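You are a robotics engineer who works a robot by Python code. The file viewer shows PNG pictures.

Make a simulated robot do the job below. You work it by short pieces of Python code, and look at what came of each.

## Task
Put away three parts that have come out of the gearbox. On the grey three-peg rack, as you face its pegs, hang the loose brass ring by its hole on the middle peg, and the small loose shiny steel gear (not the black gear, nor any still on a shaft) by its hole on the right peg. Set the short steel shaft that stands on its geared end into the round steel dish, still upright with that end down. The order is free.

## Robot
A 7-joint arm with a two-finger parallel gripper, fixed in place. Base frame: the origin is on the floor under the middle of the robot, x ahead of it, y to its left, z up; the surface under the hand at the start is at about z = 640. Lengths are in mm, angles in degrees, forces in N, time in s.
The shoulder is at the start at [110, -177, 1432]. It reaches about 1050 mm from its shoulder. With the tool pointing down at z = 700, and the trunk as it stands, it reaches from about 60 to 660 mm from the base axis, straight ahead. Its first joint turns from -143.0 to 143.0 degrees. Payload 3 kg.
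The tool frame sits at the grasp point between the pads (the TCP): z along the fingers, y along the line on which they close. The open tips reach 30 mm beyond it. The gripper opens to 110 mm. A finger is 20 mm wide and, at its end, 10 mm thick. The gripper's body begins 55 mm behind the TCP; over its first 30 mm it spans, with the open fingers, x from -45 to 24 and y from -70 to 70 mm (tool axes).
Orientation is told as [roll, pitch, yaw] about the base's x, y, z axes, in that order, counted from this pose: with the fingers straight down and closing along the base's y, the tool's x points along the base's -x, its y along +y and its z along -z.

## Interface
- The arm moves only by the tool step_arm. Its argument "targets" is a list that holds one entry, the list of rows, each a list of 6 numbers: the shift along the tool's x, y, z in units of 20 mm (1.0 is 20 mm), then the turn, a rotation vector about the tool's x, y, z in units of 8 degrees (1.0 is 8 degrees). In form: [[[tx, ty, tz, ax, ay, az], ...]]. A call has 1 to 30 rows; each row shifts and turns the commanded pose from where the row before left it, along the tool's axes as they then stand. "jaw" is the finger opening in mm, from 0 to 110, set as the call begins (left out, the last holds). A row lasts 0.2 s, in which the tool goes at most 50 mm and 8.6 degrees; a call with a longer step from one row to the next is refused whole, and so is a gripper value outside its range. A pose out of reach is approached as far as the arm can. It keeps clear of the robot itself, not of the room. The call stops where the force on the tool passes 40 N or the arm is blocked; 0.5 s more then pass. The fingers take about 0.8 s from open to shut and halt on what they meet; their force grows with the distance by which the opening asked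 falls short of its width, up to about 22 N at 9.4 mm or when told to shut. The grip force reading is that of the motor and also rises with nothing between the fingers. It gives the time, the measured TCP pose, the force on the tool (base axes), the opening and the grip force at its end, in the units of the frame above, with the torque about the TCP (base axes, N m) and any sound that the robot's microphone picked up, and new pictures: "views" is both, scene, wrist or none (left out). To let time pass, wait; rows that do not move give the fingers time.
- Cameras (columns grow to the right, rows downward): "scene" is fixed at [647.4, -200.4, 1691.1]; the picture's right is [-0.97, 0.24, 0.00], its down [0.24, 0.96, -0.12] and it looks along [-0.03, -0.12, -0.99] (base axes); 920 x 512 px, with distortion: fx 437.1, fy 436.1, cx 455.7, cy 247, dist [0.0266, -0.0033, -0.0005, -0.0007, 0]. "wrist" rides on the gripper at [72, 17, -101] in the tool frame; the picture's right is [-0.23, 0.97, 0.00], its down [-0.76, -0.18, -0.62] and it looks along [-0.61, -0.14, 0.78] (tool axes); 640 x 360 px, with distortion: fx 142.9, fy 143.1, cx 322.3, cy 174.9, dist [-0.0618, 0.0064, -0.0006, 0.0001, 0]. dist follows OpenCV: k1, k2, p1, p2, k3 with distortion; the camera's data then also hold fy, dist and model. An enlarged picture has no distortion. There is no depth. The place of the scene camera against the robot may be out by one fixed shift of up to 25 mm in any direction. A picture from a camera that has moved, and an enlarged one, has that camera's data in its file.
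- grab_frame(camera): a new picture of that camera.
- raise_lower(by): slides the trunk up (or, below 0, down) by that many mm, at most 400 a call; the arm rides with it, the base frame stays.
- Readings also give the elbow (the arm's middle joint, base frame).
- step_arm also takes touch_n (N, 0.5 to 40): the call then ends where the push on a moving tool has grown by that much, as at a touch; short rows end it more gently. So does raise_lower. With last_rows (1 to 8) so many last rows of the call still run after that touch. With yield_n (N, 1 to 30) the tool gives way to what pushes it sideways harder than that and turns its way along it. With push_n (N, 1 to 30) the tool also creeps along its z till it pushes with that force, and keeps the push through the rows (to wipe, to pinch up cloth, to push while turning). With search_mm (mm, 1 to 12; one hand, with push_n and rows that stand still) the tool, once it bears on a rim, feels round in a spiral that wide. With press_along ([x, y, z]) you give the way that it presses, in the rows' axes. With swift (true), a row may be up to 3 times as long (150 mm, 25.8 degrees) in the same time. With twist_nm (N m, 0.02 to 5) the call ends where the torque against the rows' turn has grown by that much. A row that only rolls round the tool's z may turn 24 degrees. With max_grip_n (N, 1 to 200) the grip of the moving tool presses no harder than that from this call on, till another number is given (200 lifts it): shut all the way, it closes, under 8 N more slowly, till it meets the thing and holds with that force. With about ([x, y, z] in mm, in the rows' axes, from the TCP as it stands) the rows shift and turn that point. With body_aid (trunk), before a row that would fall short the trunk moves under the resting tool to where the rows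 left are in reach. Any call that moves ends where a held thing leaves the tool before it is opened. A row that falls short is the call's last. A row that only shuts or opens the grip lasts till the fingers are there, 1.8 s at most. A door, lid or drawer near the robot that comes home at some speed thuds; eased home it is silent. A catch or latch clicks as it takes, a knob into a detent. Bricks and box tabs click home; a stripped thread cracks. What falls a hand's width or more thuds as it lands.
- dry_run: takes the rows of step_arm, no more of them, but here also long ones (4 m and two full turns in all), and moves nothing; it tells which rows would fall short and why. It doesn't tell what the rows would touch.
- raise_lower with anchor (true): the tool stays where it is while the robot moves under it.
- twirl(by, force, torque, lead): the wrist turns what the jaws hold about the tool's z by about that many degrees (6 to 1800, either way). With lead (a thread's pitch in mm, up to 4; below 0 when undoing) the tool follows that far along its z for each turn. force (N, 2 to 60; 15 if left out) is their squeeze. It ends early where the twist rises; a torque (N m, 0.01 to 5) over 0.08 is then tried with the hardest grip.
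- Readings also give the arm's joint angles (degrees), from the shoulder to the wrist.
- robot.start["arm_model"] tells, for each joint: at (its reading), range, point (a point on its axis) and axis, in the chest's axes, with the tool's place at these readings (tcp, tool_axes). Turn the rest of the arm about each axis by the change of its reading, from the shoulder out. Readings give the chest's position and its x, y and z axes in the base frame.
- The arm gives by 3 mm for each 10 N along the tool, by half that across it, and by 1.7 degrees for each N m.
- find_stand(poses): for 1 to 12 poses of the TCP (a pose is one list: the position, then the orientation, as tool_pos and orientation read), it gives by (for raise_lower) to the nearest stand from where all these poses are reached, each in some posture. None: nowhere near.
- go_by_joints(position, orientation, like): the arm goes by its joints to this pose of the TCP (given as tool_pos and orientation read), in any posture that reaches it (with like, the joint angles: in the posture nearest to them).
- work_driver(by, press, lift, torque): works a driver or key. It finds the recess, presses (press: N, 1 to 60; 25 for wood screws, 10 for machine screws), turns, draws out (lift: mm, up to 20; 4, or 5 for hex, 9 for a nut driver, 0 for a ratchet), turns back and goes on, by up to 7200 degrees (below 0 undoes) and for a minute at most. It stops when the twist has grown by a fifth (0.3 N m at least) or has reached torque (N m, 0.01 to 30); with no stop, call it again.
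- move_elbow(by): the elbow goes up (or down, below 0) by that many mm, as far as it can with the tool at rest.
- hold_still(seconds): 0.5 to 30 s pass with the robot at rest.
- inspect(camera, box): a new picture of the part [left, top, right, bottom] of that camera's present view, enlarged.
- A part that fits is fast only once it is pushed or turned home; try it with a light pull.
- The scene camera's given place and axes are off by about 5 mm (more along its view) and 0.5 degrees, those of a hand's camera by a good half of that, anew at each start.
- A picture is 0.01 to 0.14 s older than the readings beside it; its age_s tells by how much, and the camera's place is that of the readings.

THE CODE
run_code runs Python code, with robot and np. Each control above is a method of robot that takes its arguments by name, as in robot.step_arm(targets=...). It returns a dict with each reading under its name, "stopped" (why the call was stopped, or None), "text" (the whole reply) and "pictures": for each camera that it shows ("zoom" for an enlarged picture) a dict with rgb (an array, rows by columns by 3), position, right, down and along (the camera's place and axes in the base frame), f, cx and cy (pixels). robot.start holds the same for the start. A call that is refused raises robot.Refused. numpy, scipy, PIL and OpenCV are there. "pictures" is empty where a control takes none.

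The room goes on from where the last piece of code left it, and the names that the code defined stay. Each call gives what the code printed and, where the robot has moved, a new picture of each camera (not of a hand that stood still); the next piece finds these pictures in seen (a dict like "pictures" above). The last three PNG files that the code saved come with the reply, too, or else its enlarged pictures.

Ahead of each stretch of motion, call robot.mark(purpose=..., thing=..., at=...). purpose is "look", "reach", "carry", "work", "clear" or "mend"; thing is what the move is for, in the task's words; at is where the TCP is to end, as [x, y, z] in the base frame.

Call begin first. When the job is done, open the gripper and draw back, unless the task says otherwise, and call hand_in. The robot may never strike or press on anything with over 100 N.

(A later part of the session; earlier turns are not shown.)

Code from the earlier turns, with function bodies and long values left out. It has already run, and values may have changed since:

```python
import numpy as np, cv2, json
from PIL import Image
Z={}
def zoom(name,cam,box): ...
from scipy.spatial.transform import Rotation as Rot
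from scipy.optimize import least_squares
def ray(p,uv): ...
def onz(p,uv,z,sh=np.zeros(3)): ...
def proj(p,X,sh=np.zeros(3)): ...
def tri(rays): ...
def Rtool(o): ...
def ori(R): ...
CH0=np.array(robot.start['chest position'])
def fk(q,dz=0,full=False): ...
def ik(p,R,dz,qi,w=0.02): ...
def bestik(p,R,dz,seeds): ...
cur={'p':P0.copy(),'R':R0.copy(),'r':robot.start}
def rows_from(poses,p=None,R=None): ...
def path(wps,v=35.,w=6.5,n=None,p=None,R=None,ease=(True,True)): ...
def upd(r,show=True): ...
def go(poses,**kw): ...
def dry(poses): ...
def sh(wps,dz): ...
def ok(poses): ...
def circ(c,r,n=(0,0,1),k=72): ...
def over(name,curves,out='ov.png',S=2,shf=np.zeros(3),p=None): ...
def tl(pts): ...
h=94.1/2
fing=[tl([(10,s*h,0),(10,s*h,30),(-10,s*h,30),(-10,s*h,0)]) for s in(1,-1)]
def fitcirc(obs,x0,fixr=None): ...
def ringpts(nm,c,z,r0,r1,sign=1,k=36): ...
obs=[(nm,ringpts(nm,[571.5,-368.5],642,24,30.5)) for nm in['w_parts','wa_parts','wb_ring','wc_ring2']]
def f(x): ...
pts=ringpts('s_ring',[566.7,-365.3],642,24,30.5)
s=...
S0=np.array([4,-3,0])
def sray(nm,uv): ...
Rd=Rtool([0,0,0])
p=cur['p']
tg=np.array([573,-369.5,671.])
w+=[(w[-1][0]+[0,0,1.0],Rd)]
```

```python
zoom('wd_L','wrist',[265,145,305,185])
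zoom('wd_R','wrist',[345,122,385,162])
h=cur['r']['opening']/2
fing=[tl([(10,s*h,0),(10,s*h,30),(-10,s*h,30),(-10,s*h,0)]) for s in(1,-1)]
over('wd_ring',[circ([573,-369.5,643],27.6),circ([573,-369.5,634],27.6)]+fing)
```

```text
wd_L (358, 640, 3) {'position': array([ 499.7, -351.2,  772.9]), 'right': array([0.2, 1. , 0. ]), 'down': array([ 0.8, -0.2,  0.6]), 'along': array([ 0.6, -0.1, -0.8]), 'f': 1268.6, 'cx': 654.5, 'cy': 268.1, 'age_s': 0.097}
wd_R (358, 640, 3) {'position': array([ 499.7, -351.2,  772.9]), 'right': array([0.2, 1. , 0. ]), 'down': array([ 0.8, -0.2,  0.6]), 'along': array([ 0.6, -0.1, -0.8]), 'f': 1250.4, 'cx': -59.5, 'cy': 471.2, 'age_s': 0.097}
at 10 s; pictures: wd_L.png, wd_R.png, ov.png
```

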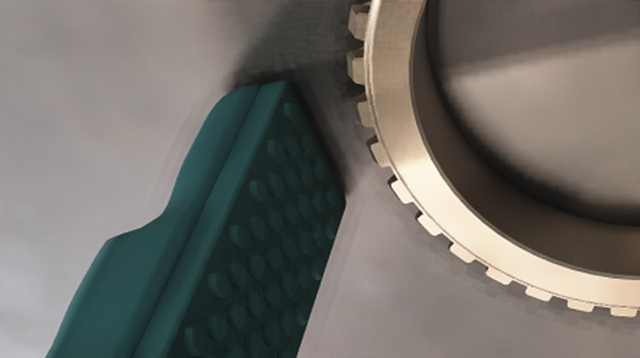

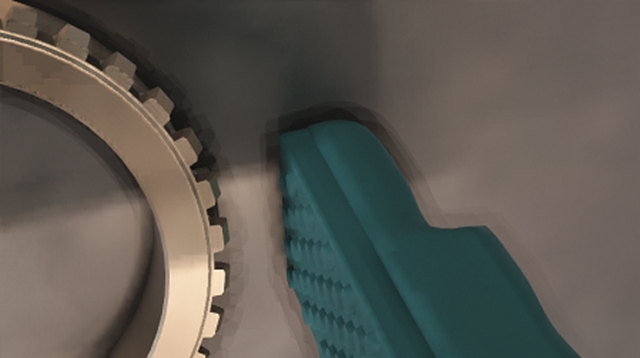

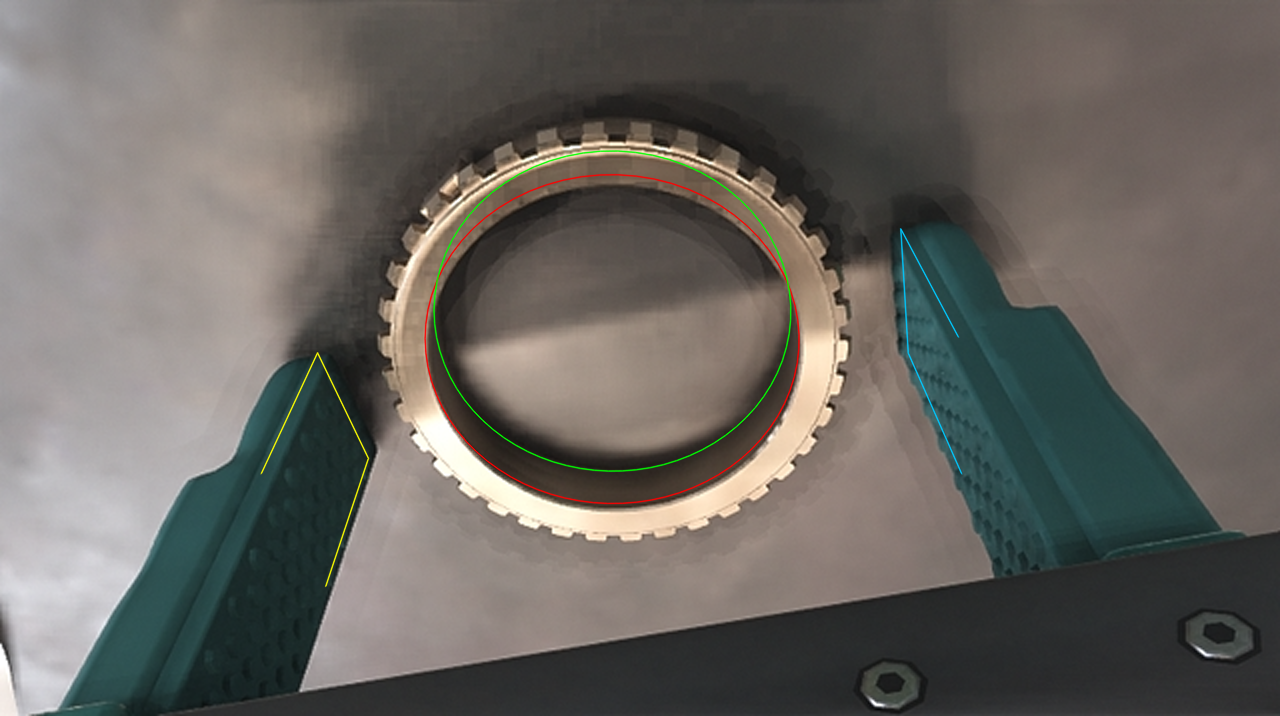

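```python
camT=np.array([72,17,-101.])
# camera axes in the tool frame
def cam_in_tool(p,R): return R.T@np.stack([p['right'],p['down'],p['along']],1)
Rc=cam_in_tool(Z['wd_L'],cur['R']);print(np.round(Rc,3).tolist(), cur['R'].T@(Z['wd_L']['position']-cur['p']))
FO=[('wd_L',85.9,-1,1,(286,81)),('wd_L',85.9,-1,-1,(346,202)),('wd_R',85.9,1,1,(279,132)),('wd_R',85.9,1,-1,(288,280)),
('wc_ring2',94.1,-1,1,(102,236)),('wc_ring2',94.1,-1,-1,(136,306)),('wc_ring2',94.1,1,1,(554,138)),('wc_ring2',94.1,1,-1,(557,226))]
def f(x):
    res=[]
    for nm,op,s,fx,uv in FO:
        X=np.array([fx*x[3],s*op/2,30])-(camT+x[:3]);c=Rc.T@X;p=Z[nm]
        res+=[(c[0]/c[2]-(uv[0]-p['cx'])/p['f'])*150,(c[1]/c[2]-(uv[1]-p['cy'])/p['f'])*150]
    return res
s=least_squares(f,[0,0,0,10]);print(np.round(s.x,2).tolist(),np.round(s.fun,2).tolist())
dC=s.x[:3]
def wsh(p):
    # shift of a wrist picture's camera in the base frame
    return np.stack([p['right'],p['down'],p['along']],1)@(Rc.T@dC)
obs=[(nm,ringpts(nm,[573.5,-369.5],643,25,30.5)) for nm in['w_parts','wa_parts','wb_ring','wc_ring2','wd_ring']]
for k in(0,1):
    s=least_squares(lambda x:[np.hypot(*(onz(Z[nm],uv,x[2],k*wsh(Z[nm]))[:2]-x[:2]))-x[3] for nm,pts in obs for uv in pts],[571,-368,642,27],loss='cauchy',f_scale=0.3);print(k,s.x)
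for z in [646,648,650]:
    pts=[(214,168),(400,172),(305,92),(308,253),(240,112),(372,113),(240,226),(378,226)]
    s=least_squares(lambda x:[np.hypot(*(onz(Z['wd_ring'],uv,z,wsh(Z['wd_ring']))[:2]-x[:2]))-x[2] for uv in pts],[571,-368,27]);print(z,s.x,s.fun)
```

```text
[[-0.226, -0.761, -0.609], [0.974, -0.177, -0.141], [-0.0, -0.625, 0.781]] [  73.6   18.2 -100.7]
[4.47, 1.62, -5.09, 9.67] [0.26, -0.37, 0.13, 0.09, -0.1, 0.43, -0.03, -0.06, -0.37, -0.23, -0.05, 0.26, -0.02, 0.13, 0.2, -0.28]
0 [ 572.6 -369.6  643.6   27.4]
1 [ 568.1 -367.9  648.7   27.4]
646 [ 570.7 -367.9   28. ] [ 0.1 -0.1 -0.6 -0.   0.6  0.  -0.4  0.3]
648 [ 569.5 -367.6   27.6] [ 0.1 -0.1 -0.5 -0.   0.6  0.  -0.4  0.3]
650 [ 568.4 -367.3   27.2] [ 0.1 -0.1 -0.5 -0.   0.6  0.  -0.4  0.3]
at 10 s; pictures: none, as the robot has not moved
```

```python
CAMT=camT+dC
def fixcam(p):
    q=dict(p); q['position']=cur['p']+cur['R']@CAMT; return q
# correct the stored wrist pictures
TP={'w_':([631.5,-430.3,961.2],[0.1,-0.1,0]),'wa':([567.3,-363.9,890.1],[0.2,0,0]),'wb':([567.5,-364,830.1],[.2,0,0]),'wc':([567.1,-365,700.3],[.2,0,0]),'wd':([572.9,-369.4,671.9],[.1,.2,-.1])}
for k in Z:
    if k[:2] in TP: Z[k]=dict(Z[k]);Z[k]['position']=np.array(TP[k[:2]][0])+Rtool(TP[k[:2]][1])@CAMT
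def zoom(name,cam,box):
    p=robot.inspect(camera=cam,box=box)['pictures']['zoom']
    Z[name]=fixcam(p) if cam=='wrist' else p
    Image.fromarray(p['rgb']).save(name+'.png')
print('pegM',tri([ray(Z['w_rack'],(311,173)),ray(Z['wa_rack'],(294,144)),ray(Z['wc_rack'],(456,203))]))
robot.mark(purpose='reach',thing='loose brass ring',at=[573,-369.5,672])
r=upd(robot.step_arm(targets=[[[0]*6]],jaw=0))
zoom('we_ring','wrist',[260,105,390,205])
wps=[([574,-368,700],[0,-1,0]),([690,-230,775],[0,-40,0]),([800,-40,793],[0,-78,0]),([828,-6,792],[0,-83,0])]
w=path(wps,v=38,w=6.5);print(len(w),ok(w))
for xe in [915,925]:
    print(xe,ok(w+path([([xe,-6,775],[0,-83,0])],p=w[-1][0],R=w[-1][1],n=5)))
```

```text
pegM (array([886.3,  -9.2, 795.5]), [0.7, 1.1, 0.4])
time: 11.2
tool_pos: [573.3, -369.6, 671.8]
orientation: [0.0, 0.1, 0.0]
wrist_force: [0.1, 0.0, 0.4]
mean force: [-0.06, 0.19, 0.33]
torque: [0.0, 0.05, 0.01]
opening: 68.6
grip_force: 21.8
joint angles: [49.0, 8.2, -32.7, 22.0, -64.7, -37.8, -47.1]
elbow: [423.4, -210.1, 883.1]
joints allow a turn about the tool's z of: [210.0, -120.0]
trunk travel left (down, up): [-535.0, 355.0]
chest position: [2.8, -1.6, 1142.2]
chest axes: [[1.0, 0.0, -0.0016], [0.0, 1.0, 0.0018], [0.0016, -0.0018, 1.0]]
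17 every row is in reach
915 every row is in reach
925 every row is in reach
at 11 s; pictures: scene, wrist, we_ring.png
```

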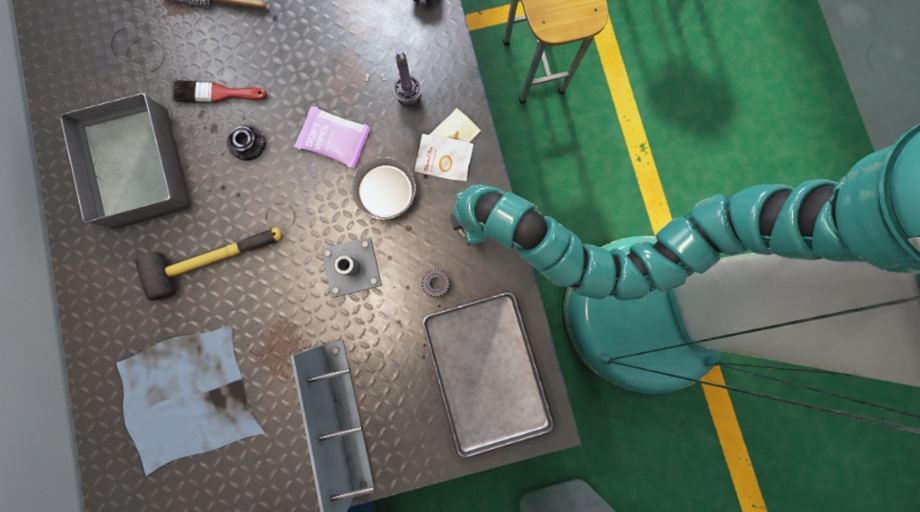

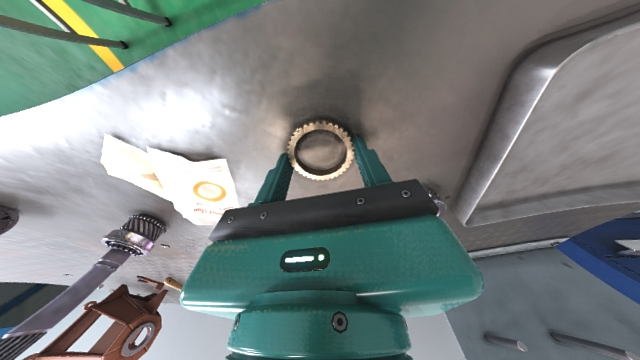

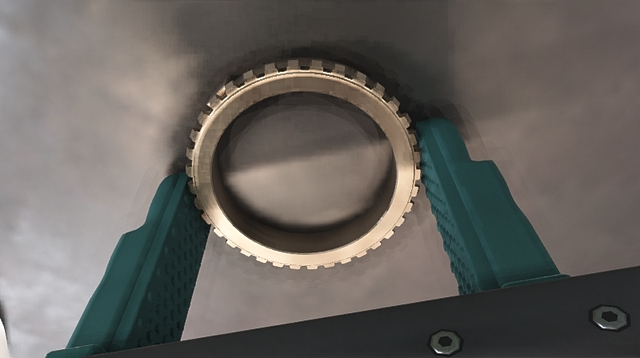

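```python
def elbow_check(w):
    q=np.array(cur['r']['joint angles']);dz=cur['r']['chest position'][2]-CH0[2]
    lo=1e9
    for p,R in w:
        q,e=ik(p,R,dz,q);pts=fk(q,dz,True)[2];lo=min(lo,pts[2:,2].min())
    return lo,q,pts[3]
lo,q,e=elbow_check(w);print(lo,q,e)
if lo>760:
    robot.mark(purpose='carry',thing='loose brass ring',at=[925,-6,762])
    r=go(w)
    zoom('wf_ring','wrist',[250,95,400,215])
    zoom('sf','scene',[290,380,420,480])
```

```text
808.525544040873 [  2.2  12.1 -18.6  19.  -45.3 -10.9  11.8] [420.1  -8.6 830. ]
time: 15.5
tool_pos: [828.4, -6.8, 791.5]
orientation: [0.5, -82.8, -0.4]
wrist_force: [0.0, 0.3, 0.1]
torque: [0.05, -0.01, -0.03]
opening: 0.0
grip_force: 16.1
joint angles: [5.4, 8.9, -19.5, 16.3, -71.1, -5.6, 36.6]
elbow: [380.2, -39.0, 803.4]
joints allow a turn about the tool's z of: [130.0, -270.0]
trunk travel left (down, up): [-544.0, 346.0]
chest position: [1.2, -1.8, 1152.7]
chest axes: [[1.0, 0.0001, -0.0017], [-0.0001, 1.0, 0.0008], [0.0017, -0.0008, 1.0]]
heard: thud
stopped in row 17: the held thing left the tool; the commanded pose is now the measured one
at 16 s; pictures: scene, wrist, wf_ring.png, sf.png
```

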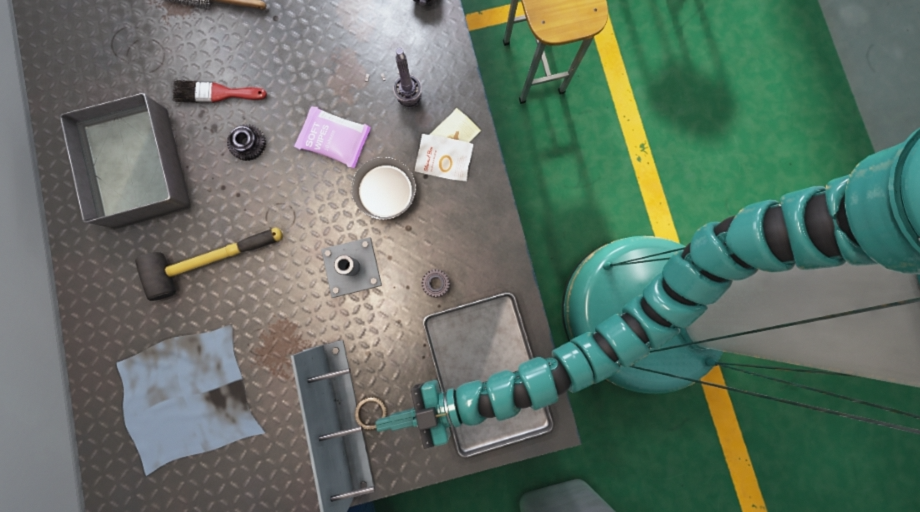

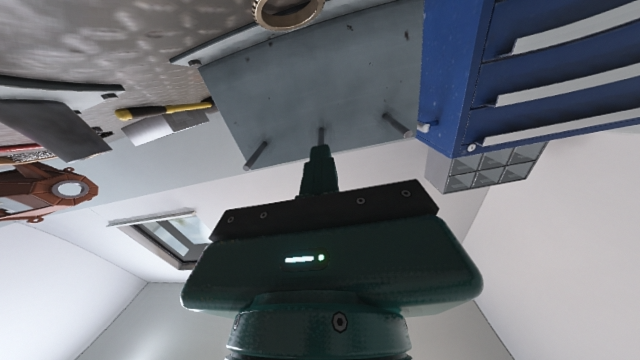

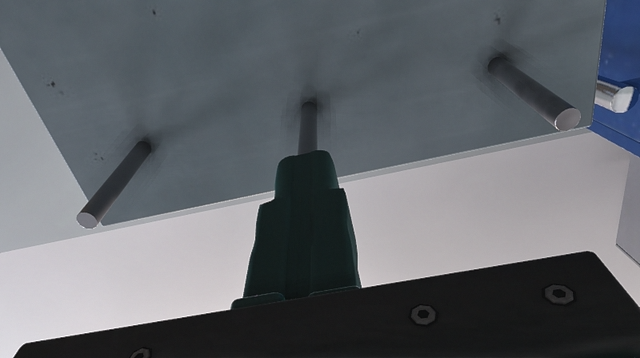

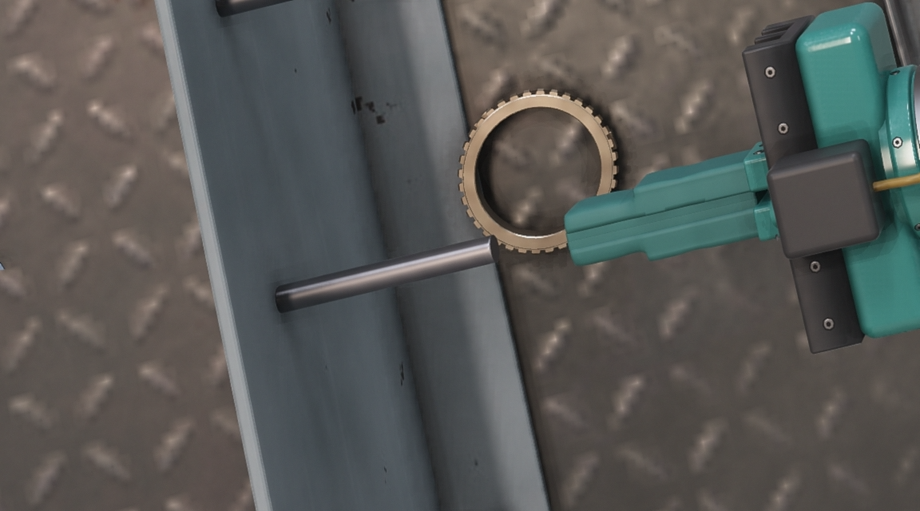

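```python
zoom('sg_ring','scene',[345,392,397,434])
zoom('wg_ring','wrist',[240,0,340,50])
zoom('wg_rack','wrist',[160,0,440,180])
```

```text
at 16 s; pictures: sg_ring.png, wg_ring.png, wg_rack.png
```

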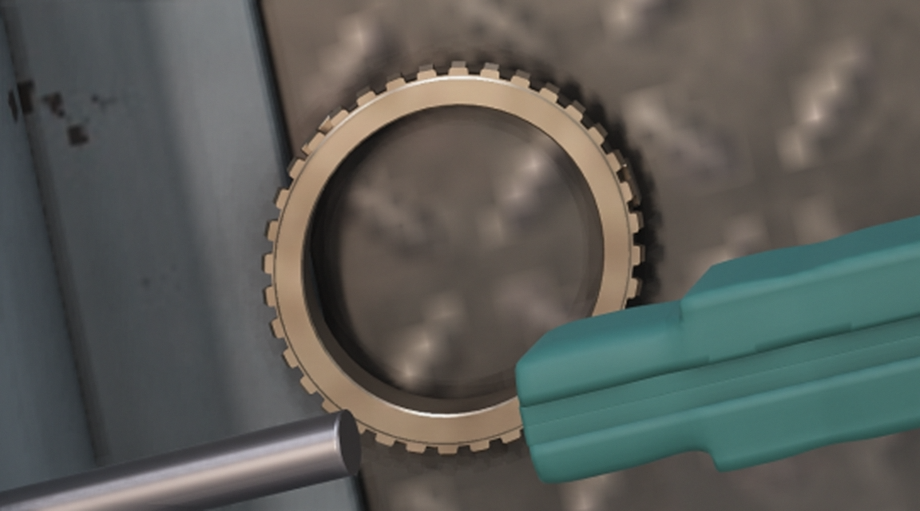

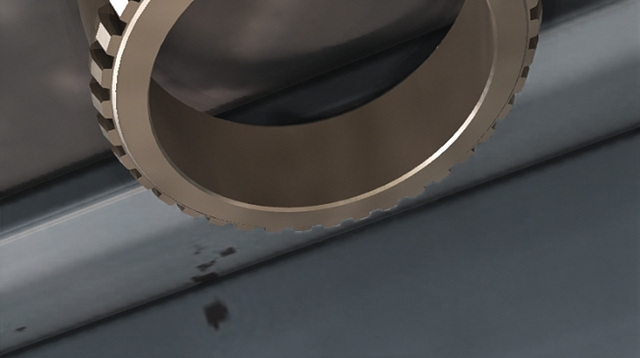

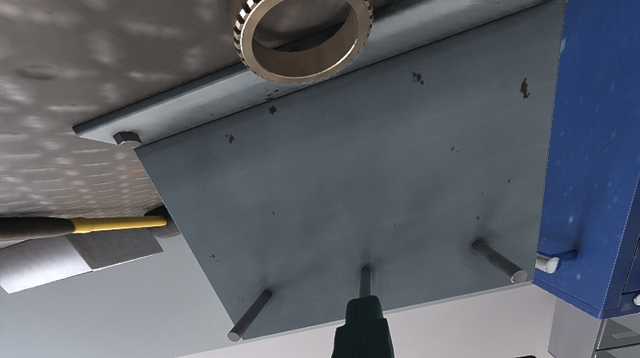

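```python
Z['wf_ring']=Z['wf_ring']
CP={'pegM':[('s_rack',(518,278)),('sf',(493,250)),('w_rack',(311,173)),('wa_rack',(294,144)),('wc_rack',(456,203))],
'pegR':[('s_rack',(485,116)),('w_rack',(141,198)),('wc_rack',(174,205)),('wf_ring',(87,220))],
'pegL':[('s_rack',(556,446)),('w_rack',(498,144)),('wa_rack',(471,122)),('wf_ring',(567,119))],
'pegMb':[('s_rack',(403,305)),('w_rack',(246,239)),('wa_rack',(240,187)),('wc_rack',(293,188)),('wf_ring',(309,106))],
'pegRb':[('s_rack',(370,143)),('w_rack',(101,260)),('wc_rack',(78,192)),('wf_ring',(144,146))],
'pegLb':[('s_rack',(437,472)),('w_rack',(402,218)),('wa_rack',(387,171)),('wf_ring',(497,65))],
'key1':[('s_top',(237,360)),('w_shaft',(372,253)),('wa_shaft',(316,223)),('wb_shaft',(388,73))],
'shafttop':[('s_top',(388,236)),('s_shaft2',(404,44)),('w_shaft',(186,282)),('wa_shaft',(76,345)),('wb_shaft',(170,202))],
'ring0':[('s_ring',(455.5,257)),('w_parts',(293,83)),('wa_parts',(139,150)),('wb_ring',(288,88))],
'bolt1':[('s_parts',(62,218)),('w_parts',(308,306)),('wa_parts',(172,351))],
'boltrack':[('s_rack',(527,434)),('w_rack',(299,95)),('wa_rack',(297,32))],
'geartop':[('s_gear',(454,263)),('w_gear',(315,210))],
}
keys=list(CP)
def adj(p,x,wrist):
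    q=dict(p);A=np.stack([p['right'],p['down'],p['along']],1)
    if wrist:
        A2=A@Rot.from_rotvec(np.radians(x[6:9])).as_matrix();q['position']=p['position']+A@x[9:12]
    else:
        A2=A@Rot.from_rotvec(np.radians(x[3:6])).as_matrix();q['position']=p['position']+x[:3]
    q['right'],q['down'],q['along']=A2.T;return q
X0=np.concatenate([tri([ray(Z[n],uv) for n,uv in CP[k]])[0] for k in keys])
def f(x):
    res=[x[:3]/15,x[3:6]/0.4,x[6:9]/0.3,x[9:12]/1.5]
    for i,k in enumerate(keys):
        X=x[12+3*i:15+3*i]
        for n,uv in CP[k]:
            o,d=ray(adj(Z[n],x,n[0]=='w'),uv);dist=np.linalg.norm(X-o)
            res.append(np.cross(X-o,d)/(0.7+dist*(0.002 if n[0]=='w' else 0.0003)))
        if k=='ring0':res.append([(X[2]-650)/2])
        if k=='key1':res.append([(X[2]-644)/2])
    return np.concatenate(res)
s=least_squares(f,np.r_[np.zeros(12),X0]);XA=s.x[:12];print(np.round(XA,2).tolist(),np.std(s.fun))
PTS={k:s.x[12+3*i:15+3*i] for i,k in enumerate(keys)}
for k in keys:print(k,PTS[k])
def A(n): return adj(Z[n],XA,n[0]=='w')
# ring pose: inner top edge
ob={'sg_ring':[(302,265),(345,150),(455,104),(565,152),(604,255),(345,372),(440,415),(500,407)],
'wg_ring':[(149,85),(170,170),(230,205),(300,212),(400,183),(470,115),(495,40),(165,35)]}
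def fr(x):
    n=np.array([x[3],x[4],1]);n/=np.linalg.norm(n);res=[]
    for nm,pts in ob.items():
        for uv in pts:
            o,d=ray(A(nm),uv);X=o+d*((x[:3]-o)@n)/(d@n);res.append(np.linalg.norm(X-x[:3])-x[5])
    res.append((x[5]-27.5)*2)
    return res
s=least_squares(fr,[895,-25,655,0,0,27.5]);print(np.round(s.x,2).tolist(),s.fun)
RC=s.x[:3];RN=np.array([s.x[3],s.x[4],1]);RN/=np.linalg.norm(RN)
over('wg_ring',[circ(RC,27.5,RN),circ(RC-9*RN,27.5,RN)],p=A('wg_ring'))
```

```text
[6.49, -6.37, -9.92, -0.01, 0.19, 0.17, -0.14, -0.09, 0.29, 0.03, 0.92, -1.42] 0.3387124451916292
pegM [887.7 -11.3 799. ]
pegR [ 887.1 -123.   798.5]
pegL [887.  100.1 799.5]
pegMb [971.1 -11.1 790.1]
pegRb [ 971.4 -123.2  790.3]
pegLb [970.8 100.  791.3]
key1 [ 730.1 -794.4  643.3]
shafttop [ 639.5 -720.5  843.9]
ring0 [ 570.3 -367.5  648.8]
bolt1 [ 827.2 -385.2  651. ]
boltrack [946.2 137.2 652.7]
geartop [ 687.1 -254.5  666.3]
[898.12, -7.14, 656.6, -0.11, 0.03, 27.59] [-0.3  0.4 -0.4 -0.6 -0.  -0.1  0.4  0.8  0.2  0.7 -0.  -0.3  0.4 -0.4
 -0.6  0.2  0.2]
at 16 s; pictures: ov.png
```

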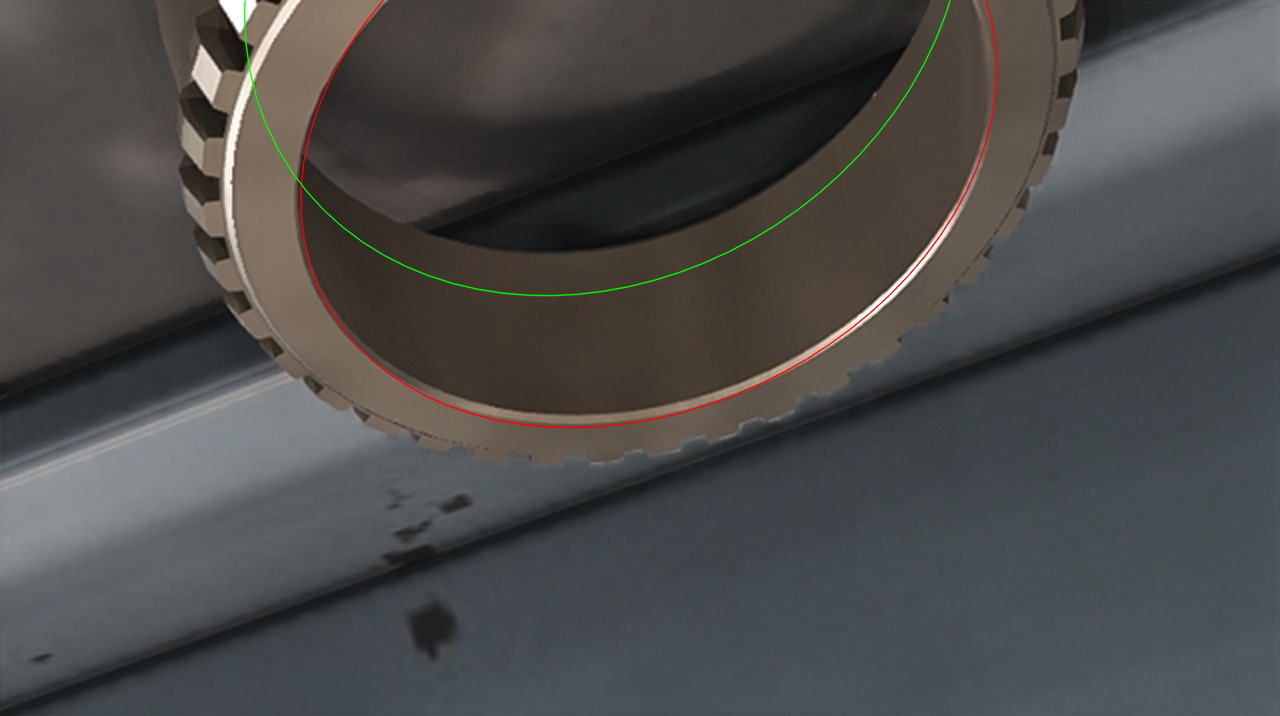

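```python
M=RC-6*RN;print(M)
def pick_pose(a,yaw=0,zc=641.5):
    R=Rtool([0,-a,yaw]);hd=np.array([np.cos(np.radians(yaw)),np.sin(np.radians(yaw)),0])
    corner=np.array([M[0],M[1],zc])-hd*1.0
    return corner-R@np.array([10,0,30.]),R
for a in [25,30,35,40,45,50]:
    for yaw in [0,10]:
        p,R=pick_pose(a,yaw)
        fs=robot.find_stand(poses=[list(map(float,p))+[0,-a,yaw]])['by']
        t=ok(path([(p-R@np.array([0,0,60.]),R),(p,R)]))
        print(a,yaw,p,fs,t[:260])
```

```text
[898.8  -7.3 650.6]
25 0 [894.2  -7.3 672.9] None would fall short: row 11, 12, 13 (row 11: the arm can't take that pose from this posture; short by 24.0 mm and 0.0 degrees; no clear posture reaches the last pose from here; it does with the tool turned by [19.0, -21.0, 9.0] degrees about the base axes; with b
25 10 [894.3  -8.1 672.9] None would fall short: row 12, 13, 14 (row 12: the arm can't take that pose from this posture; short by 22.0 mm and 0.0 degrees; no clear posture reaches the last pose from here; it does with the tool turned by [3.0, -15.0, 0.0] degrees about the base axes; with bo
30 0 [891.5  -7.3 672.5] -300.0 would fall short: row 12, 13 (row 12: the arm can't take that pose from this posture; short by 22.0 mm and 0.0 degrees; the last pose is in reach with the trunk moved by -100.0 mm; with body_aid the robot looks for a place from which the rows are in reach)
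30 10 [891.6  -8.6 672.5] -300.0 would fall short: row 12, 13 (row 12: the arm can't take that pose from this posture; short by 17.0 mm and 0.0 degrees; the last pose is in reach with the trunk moved by -100.0 mm; with body_aid the robot looks for a place from which the rows are in reach)
35 0 [888.8  -7.3 671.8] -400.0 would fall short: row 12 (row 12: the arm can't take that pose from this posture; short by 12.0 mm and 0.0 degrees; the last pose is in reach with the trunk moved by -50.0 mm; with body_aid the robot looks for a place from which the rows are in reach)
35 10 [888.9  -9.  671.8] -400.0 would fall short: row 12 (row 12: the arm can't take that pose from this posture; short by 8.0 mm and 0.0 degrees; the last pose is in reach with the trunk moved by -50.0 mm; with body_aid the robot looks for a place from which the rows are in reach)
40 0 [886.2  -7.3 670.9] -300.0 every row is in reach
40 10 [886.4  -9.5 670.9] -300.0 every row is in reach
45 0 [883.7  -7.3 669.8] -300.0 every row is in reach
45 10 [883.9  -9.9 669.8] -200.0 every row is in reach
50 0 [881.2  -7.3 668.4] -200.0 every row is in reach
50 10 [881.5 -10.3 668.4] -200.0 every row is in reach
at 16 s; pictures: scene, wrist
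```

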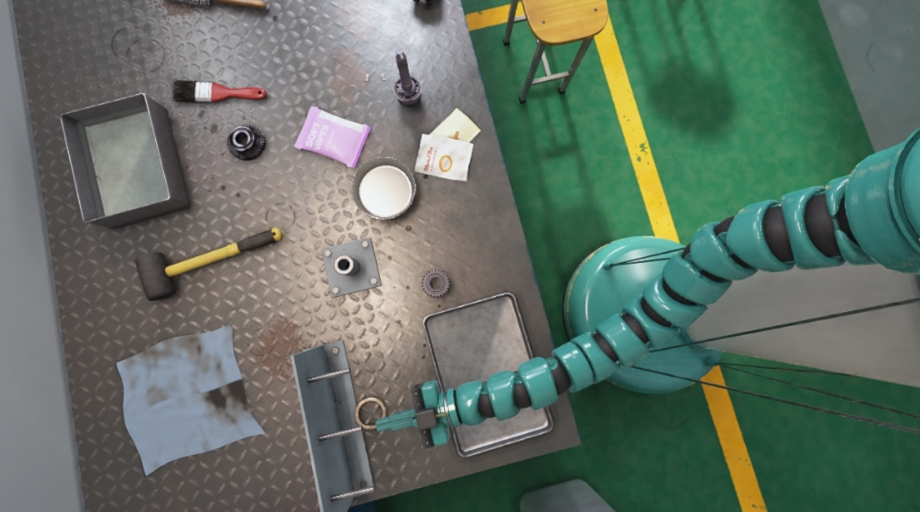

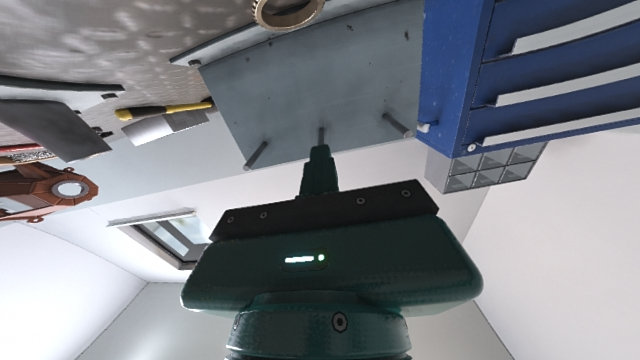

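```python
pp,Rp=pick_pose(43,5)
pre=pp-Rp@np.array([0,0,30.])
w=path([([838,-9,745],[0,-62,3]),(pre,Rp)],v=30,w=6.5)
print(pp,pre,len(w),ok(w+[(pp,Rp)]),elbow_check(w))
robot.mark(purpose='mend',thing='loose brass ring',at=[float(x) for x in pp])
r=go(w,jaw=88)
zoom('wh_ring','wrist',[250,95,400,205])
over('wh_ring',[circ(RC,27.5,RN),circ(RC-12*RN,27.5,RN)],p=A('wh_ring'))
```

```text
[884.7  -8.5 670.3] [864.3 -10.3 692.2] 9 every row is in reach (np.float64(800.1132680020262), array([ -2.3,  18.7,  -6.8,  10.7, -12.9, -18.3,   8.3]), array([494.1, -68. , 914.5]))
time: 18.1
tool_pos: [865.3, -10.0, 693.3]
orientation: [-0.1, -43.4, 5.2]
wrist_force: [0.0, 0.1, 0.1]
torque: [-0.01, -0.04, -0.01]
opening: 88.0
grip_force: 0.1
joint angles: [21.2, 20.6, -23.0, 2.8, -40.2, -13.8, 29.4]
elbow: [505.5, -103.1, 916.2]
joints allow a turn about the tool's z of: [160.0, -270.0]
trunk travel left (down, up): [-544.0, 346.0]
chest position: [1.7, -2.2, 1152.7]
chest axes: [[1.0, -0.0001, -0.0022], [0.0001, 1.0, 0.0011], [0.0022, -0.0011, 1.0]]
at 18 s; pictures: scene, wrist, wh_ring.png, ov.png
```

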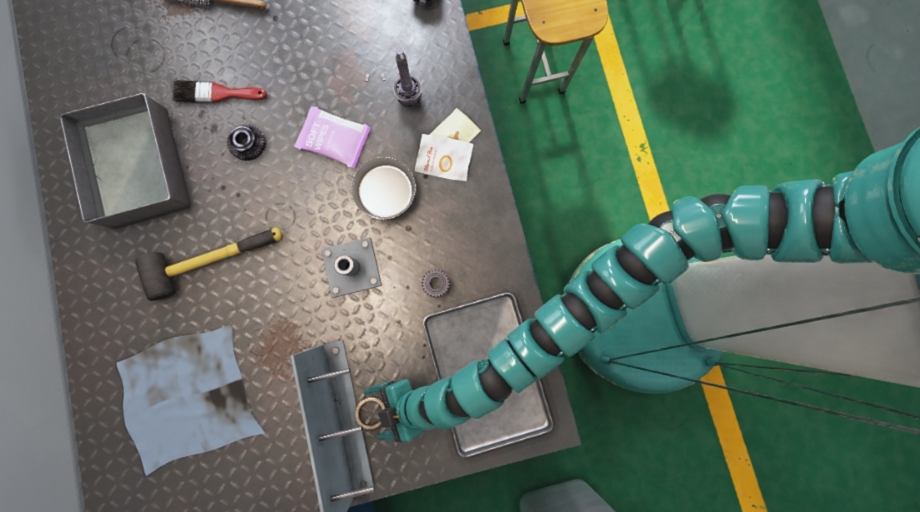

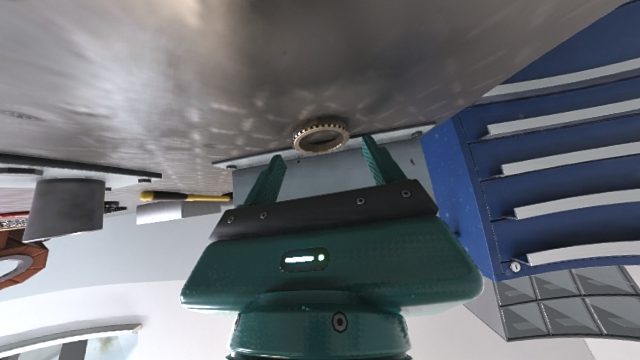

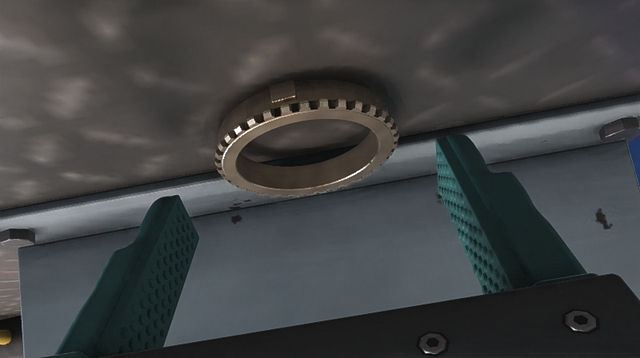

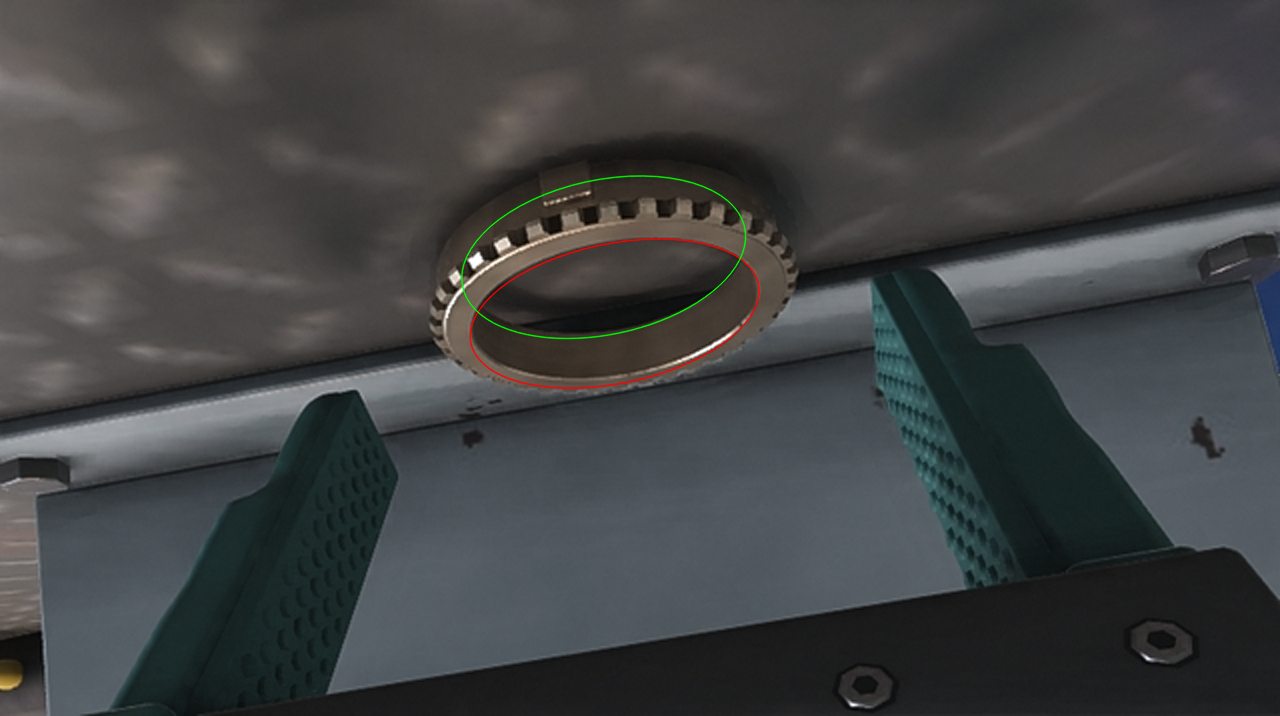

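```python
pp,Rp=pick_pose(43,5,zc=641.8)
w=path([(pp,Rp)],n=6)
robot.mark(purpose='mend',thing='loose brass ring',at=[float(x) for x in pp])
r=go(w,touch_n=4,views='none')
zoom('wi_ring','wrist',[260,105,390,205])
Ct=RC-2.5*RN
print('teeth centre in tool',cur['R'].T@(Ct-cur['p']))
over('wi_ring',[circ(RC,27.5,RN),circ(Ct,35,RN)],p=A('wi_ring'))
```

```text
time: 20.0
tool_pos: [883.7, -8.7, 670.3]
orientation: [-0.3, -42.7, 5.0]
wrist_force: [0.1, -0.2, 0.2]
torque: [0.01, -0.02, 0.03]
opening: 88.0
grip_force: 0.0
joint angles: [5.8, 24.0, -13.1, -1.0, -32.6, -10.2, 34.0]
elbow: [536.2, -90.9, 928.0]
joints allow a turn about the tool's z of: [160.0, -210.0]
trunk travel left (down, up): [-544.0, 346.0]
chest position: [2.2, -0.9, 1152.6]
chest axes: [[1.0, -0.0001, -0.0024], [0.0001, 1.0, 0.001], [0.0024, -0.001, 1.0]]
teeth centre in tool [ 0.1  0.3 21.9]
at 20 s; pictures: scene, wrist, wi_ring.png, ov.png
```

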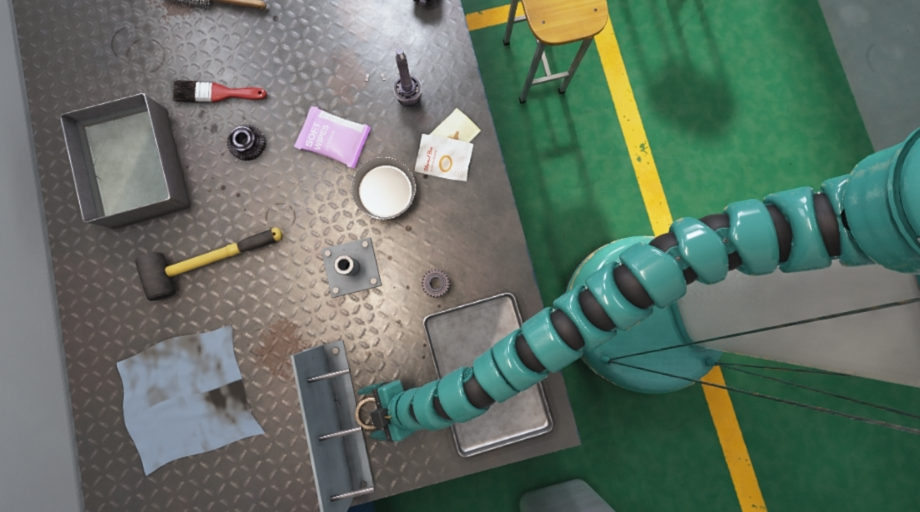

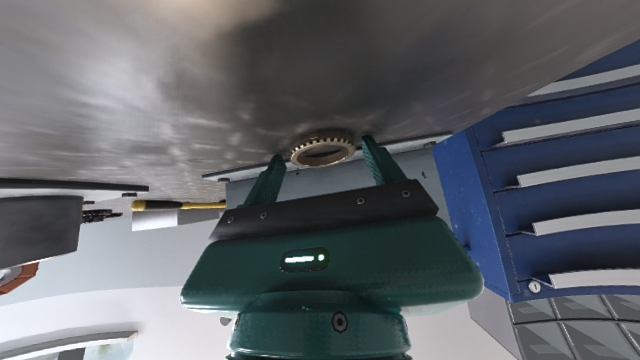

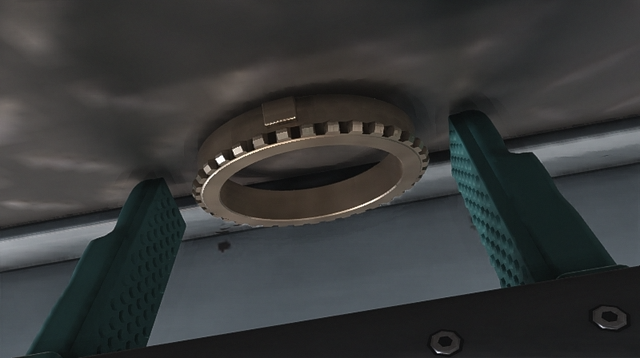

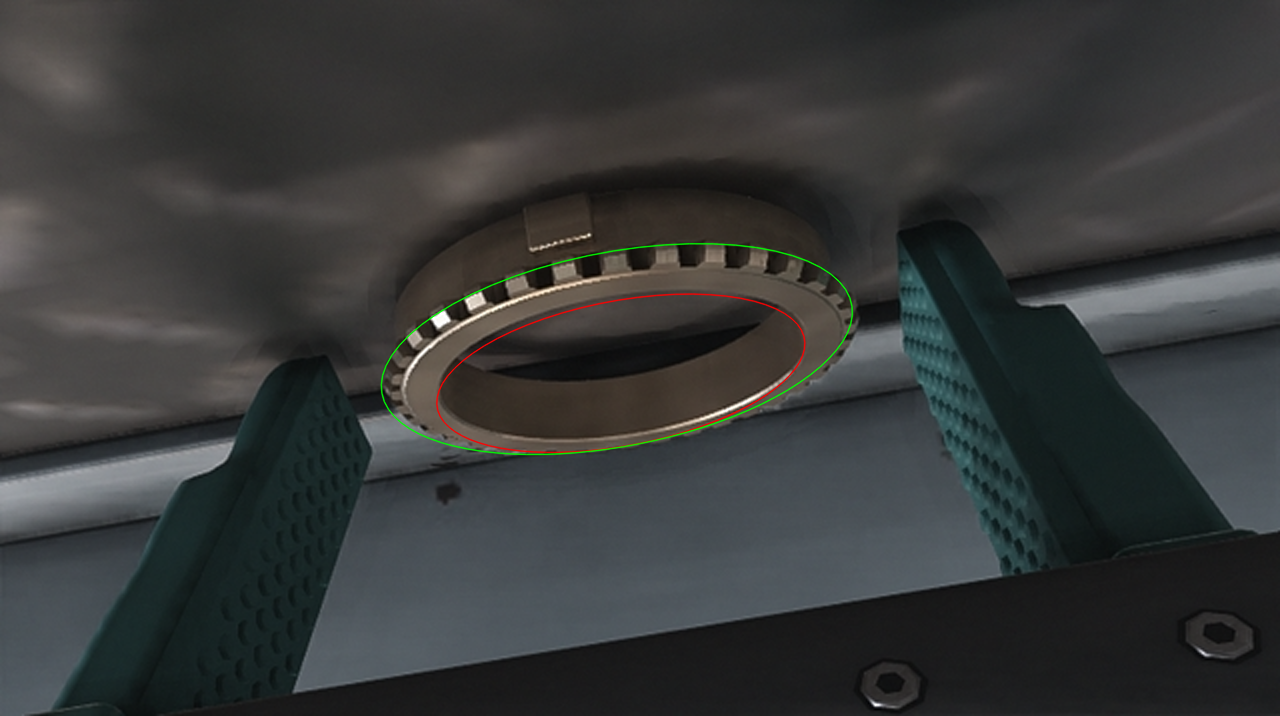

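```python
r=upd(robot.step_arm(targets=[[[0]*6]],jaw=0),show=False);print(r['opening'],r['grip_force'],r['wrist_force'],r['time'])
zoom('wj0','wrist',[275,115,375,185])
if r['opening']>60:
    robot.mark(purpose='carry',thing='loose brass ring',at=[897,-11,782])
    w=path([(cur['p']+[-16,-1,24],[0,-46,5])],n=4)
    r=go(w,views='none')
    zoom('wj1','wrist',[275,115,375,185])
    r2=robot.hold_still(seconds=1.5);print(r2['text'])
    zoom('wj2','wrist',[275,115,375,185])
```

```text
68.9 21.9 [0.2, -0.3, 0.5] 22.2
time: 23.5
tool_pos: [867.9, -10.6, 695.3]
orientation: [-0.4, -45.8, 5.3]
wrist_force: [0.5, -1.1, -0.6]
torque: [0.01, 0.01, 0.02]
opening: 68.9
grip_force: 22.5
joint angles: [21.1, 20.0, -22.9, 3.1, -43.5, -13.1, 30.8]
elbow: [505.6, -102.7, 909.0]
joints allow a turn about the tool's z of: [160.0, -300.0]
trunk travel left (down, up): [-544.0, 346.0]
chest position: [1.9, -2.1, 1153.2]
chest axes: [[1.0, 0.0, -0.0023], [0.0, 1.0, 0.001], [0.0023, -0.001, 1.0]]
time: 25.0
tool_pos: [867.8, -10.6, 695.0]
orientation: [-0.4, -45.8, 5.3]
wrist_force: [0.4, 0.0, -0.9]
mean force: [0.05, 0.15, -1.15]
torque: [0.02, 0.02, 0.0]
opening: 68.9
grip_force: 21.7
joint angles: [21.1, 20.0, -22.9, 3.2, -43.6, -13.1, 30.8]
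elbow: [507.4, -104.8, 909.7]
trunk travel left (down, up): [-544.0, 346.0]
chest position: [1.9, -2.1, 1153.2]
chest axes: [[1.0, 0.0, -0.0023], [0.0, 1.0, 0.001], [0.0023, -0.001, 1.0]]
at 25 s; pictures: scene, wrist, wj0.png, wj1.png, wj2.png
```

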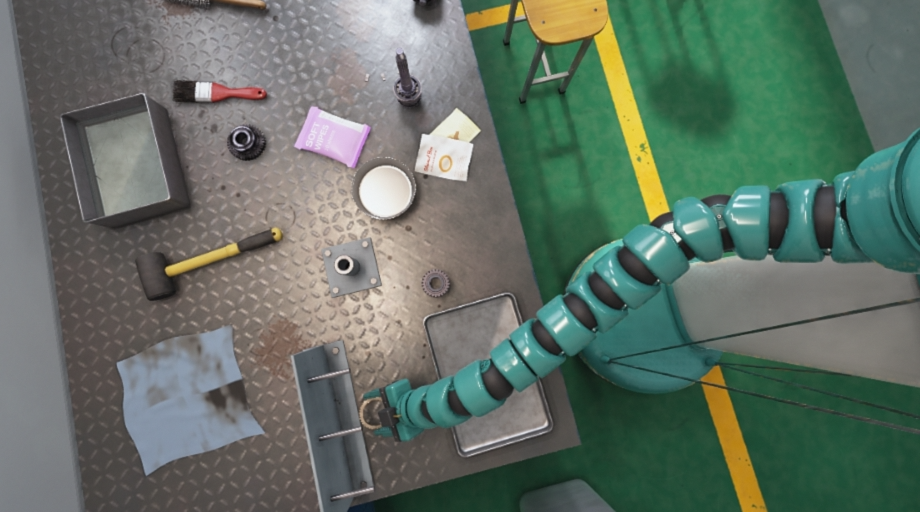

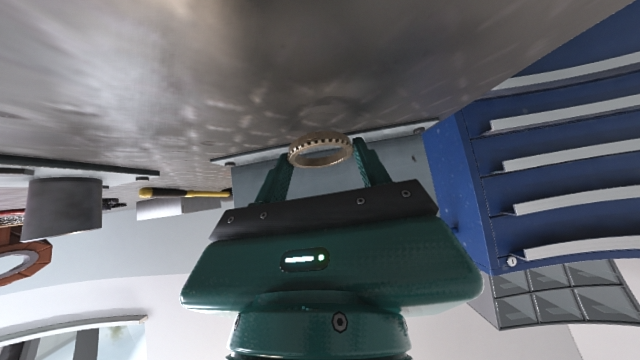

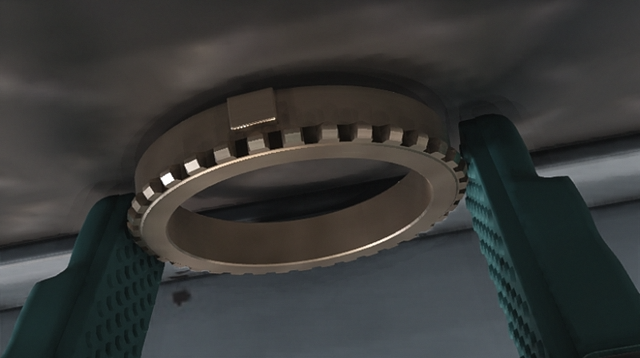

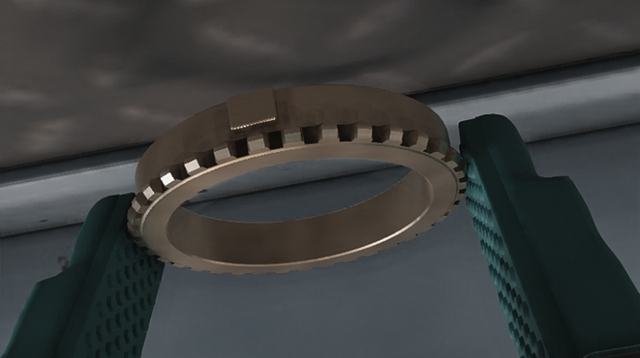

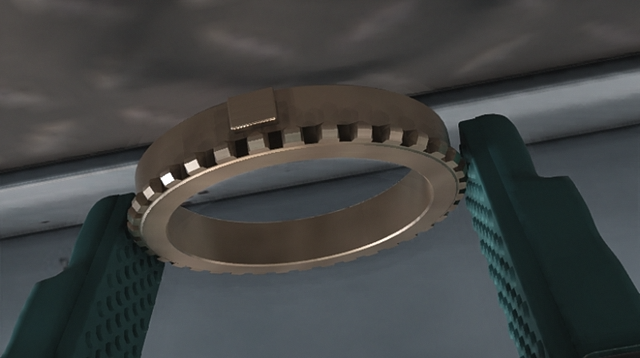

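```python
Rk=Rtool([-0.3,-42.7,5.0]);pk=np.array([883.7,-8.7,670.3])
RCt=Rk.T@(RC-pk);RCt[1]=0;RNt=Rk.T@RN;RNt[1]=0;RNt/=np.linalg.norm(RNt)
Mt=RCt-6*RNt;print(RCt,Mt,RNt*100)
def pegpt(k,s):
    d=PTS['peg'+k+'b']-PTS['peg'+k];d/=np.linalg.norm(d);return PTS['peg'+k]+s*d
ringcloud=np.vstack([circ(RCt-h*RNt,r_,RNt) for h in(0,6,12) for r_ in(27.5,31,35)])
def grip_cloud(op):
    g=[(x,y,z) for x in np.linspace(-45,24,12) for y in np.linspace(-70,70,29) for z in(-55,-70,-85)]
    g+=[(x,s*(op/2+t),z) for x in(-10,0,10) for s in(1,-1) for t in(0,10,20) for z in np.linspace(-55,30,18)]
    return np.array(g,float)
def clear(w,cloud,k='M'):
    pg=np.array([pegpt(k,s) for s in np.linspace(0,84,29)]);out=[]
    for p,R in w:
        X=p+cloud@R.T
        out.append(round(float(np.min(np.linalg.norm(X[:,None]-pg[None],axis=2))-5)))
    return out
Rh=Rtool([0,-92,2])
def tcp_for(center,R,ct): return np.array(center)-R@ct
pre=tcp_for(pegpt('M',-42)-[0,0,5],Rh,Mt);fin=tcp_for(pegpt('M',36)-[0,0,8],Rh,Mt)
w=path([([830,-11,742],[0,-68,4]),(pre,Rh)],v=25,w=5.5)
w2=path([(fin,Rh)],p=pre,R=Rh,v=15)
print(pre,fin,len(w),ok(w+w2),elbow_check(w))
print(clear(w+w2,ringcloud));print(clear(w+w2,grip_cloud(69)))
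```

```text
[-1.4  0.  19.9] [ 2.2  0.  24.7] [-59.3   0.  -80.5]
[821.1 -12.2 799.8] [898.7 -12.1 788.5] 11 every row is in reach (np.float64(791.9640803324492), array([  2.5,  11. , -16.8,  19.2, -39.8,  -6.7,   9.2]), array([413.1, -21.2, 819.7]))
[98, 89, 75, 60, 45, 31, 19, 10, 11, 20, 23, 20, 14, 10, 10, 9, 9, 9, 8]
[40, 47, 59, 72, 70, 59, 50, 45, 43, 44, 44, 42, 36, 31, 29, 29, 29, 29, 28]
at 25 s; pictures: scene, wrist
```

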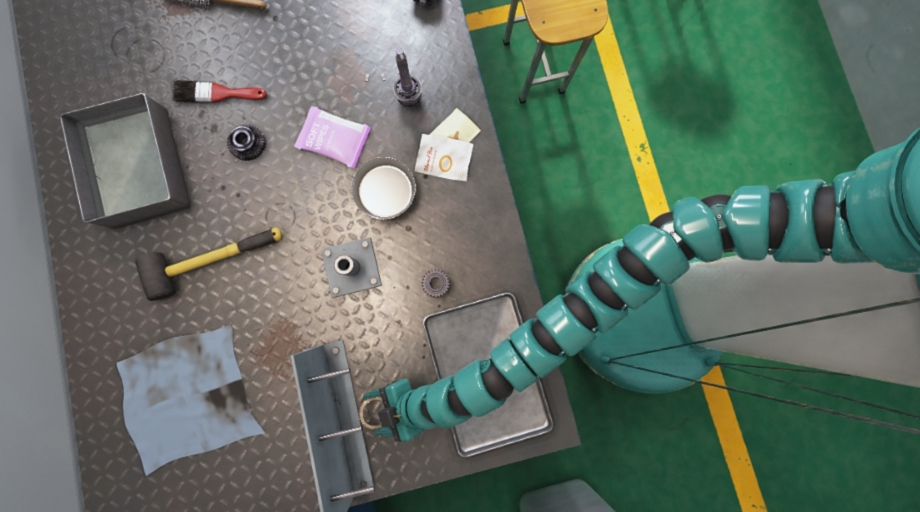

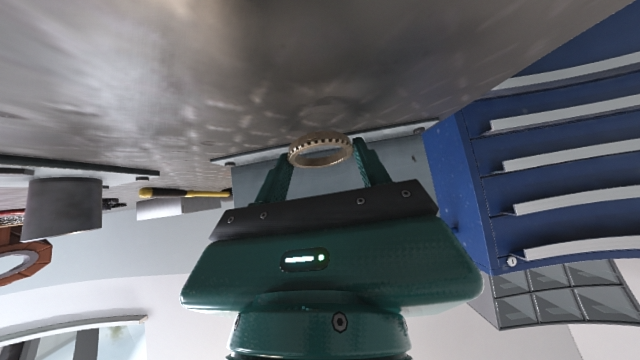

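```python
pre=tcp_for(pegpt('M',-48)-[0,0,3],Rh,Mt)
w=path([([822,-11,742],[0,-68,4]),(pre,Rh)],v=25,w=5.5)
print(clear(w,ringcloud),ok(w))
r=go(w,views='none')
zoom('wk_ring','wrist',[235,95,405,215])
zoom('sk','scene',[310,385,420,470])
pg=np.array([pegpt('M',0),pegpt('M',84)])
pd=pg[1]-pg[0]
cs=[circ(tl(RCt),27.5,cur['R']@RNt),pg,circ(pg[0],5,pd)]
over('wk_ring',cs,p=A('wk_ring'))
over('sk',cs,p=A('sk'),out='ov2.png',S=1)
```

```text
[98, 89, 76, 61, 47, 34, 24, 15, 18, 26, 30] every row is in reach
time: 28.0
tool_pos: [813.6, -11.8, 800.8]
orientation: [173.2, -88.2, -171.4]
wrist_force: [0.2, 0.4, -1.9]
torque: [0.03, 0.02, -0.01]
opening: 68.9
grip_force: 22.0
joint angles: [-8.6, 8.5, -8.5, 18.0, -78.3, -4.5, 61.9]
elbow: [369.1, -63.1, 765.3]
joints allow a turn about the tool's z of: [110.0, -290.0]
trunk travel left (down, up): [-544.0, 346.0]
chest position: [2.6, -1.6, 1152.3]
chest axes: [[1.0, 0.0001, -0.0018], [-0.0001, 1.0, 0.0008], [0.0018, -0.0008, 1.0]]
at 28 s; pictures: scene, wrist, sk.png, ov.png, ov2.png
```

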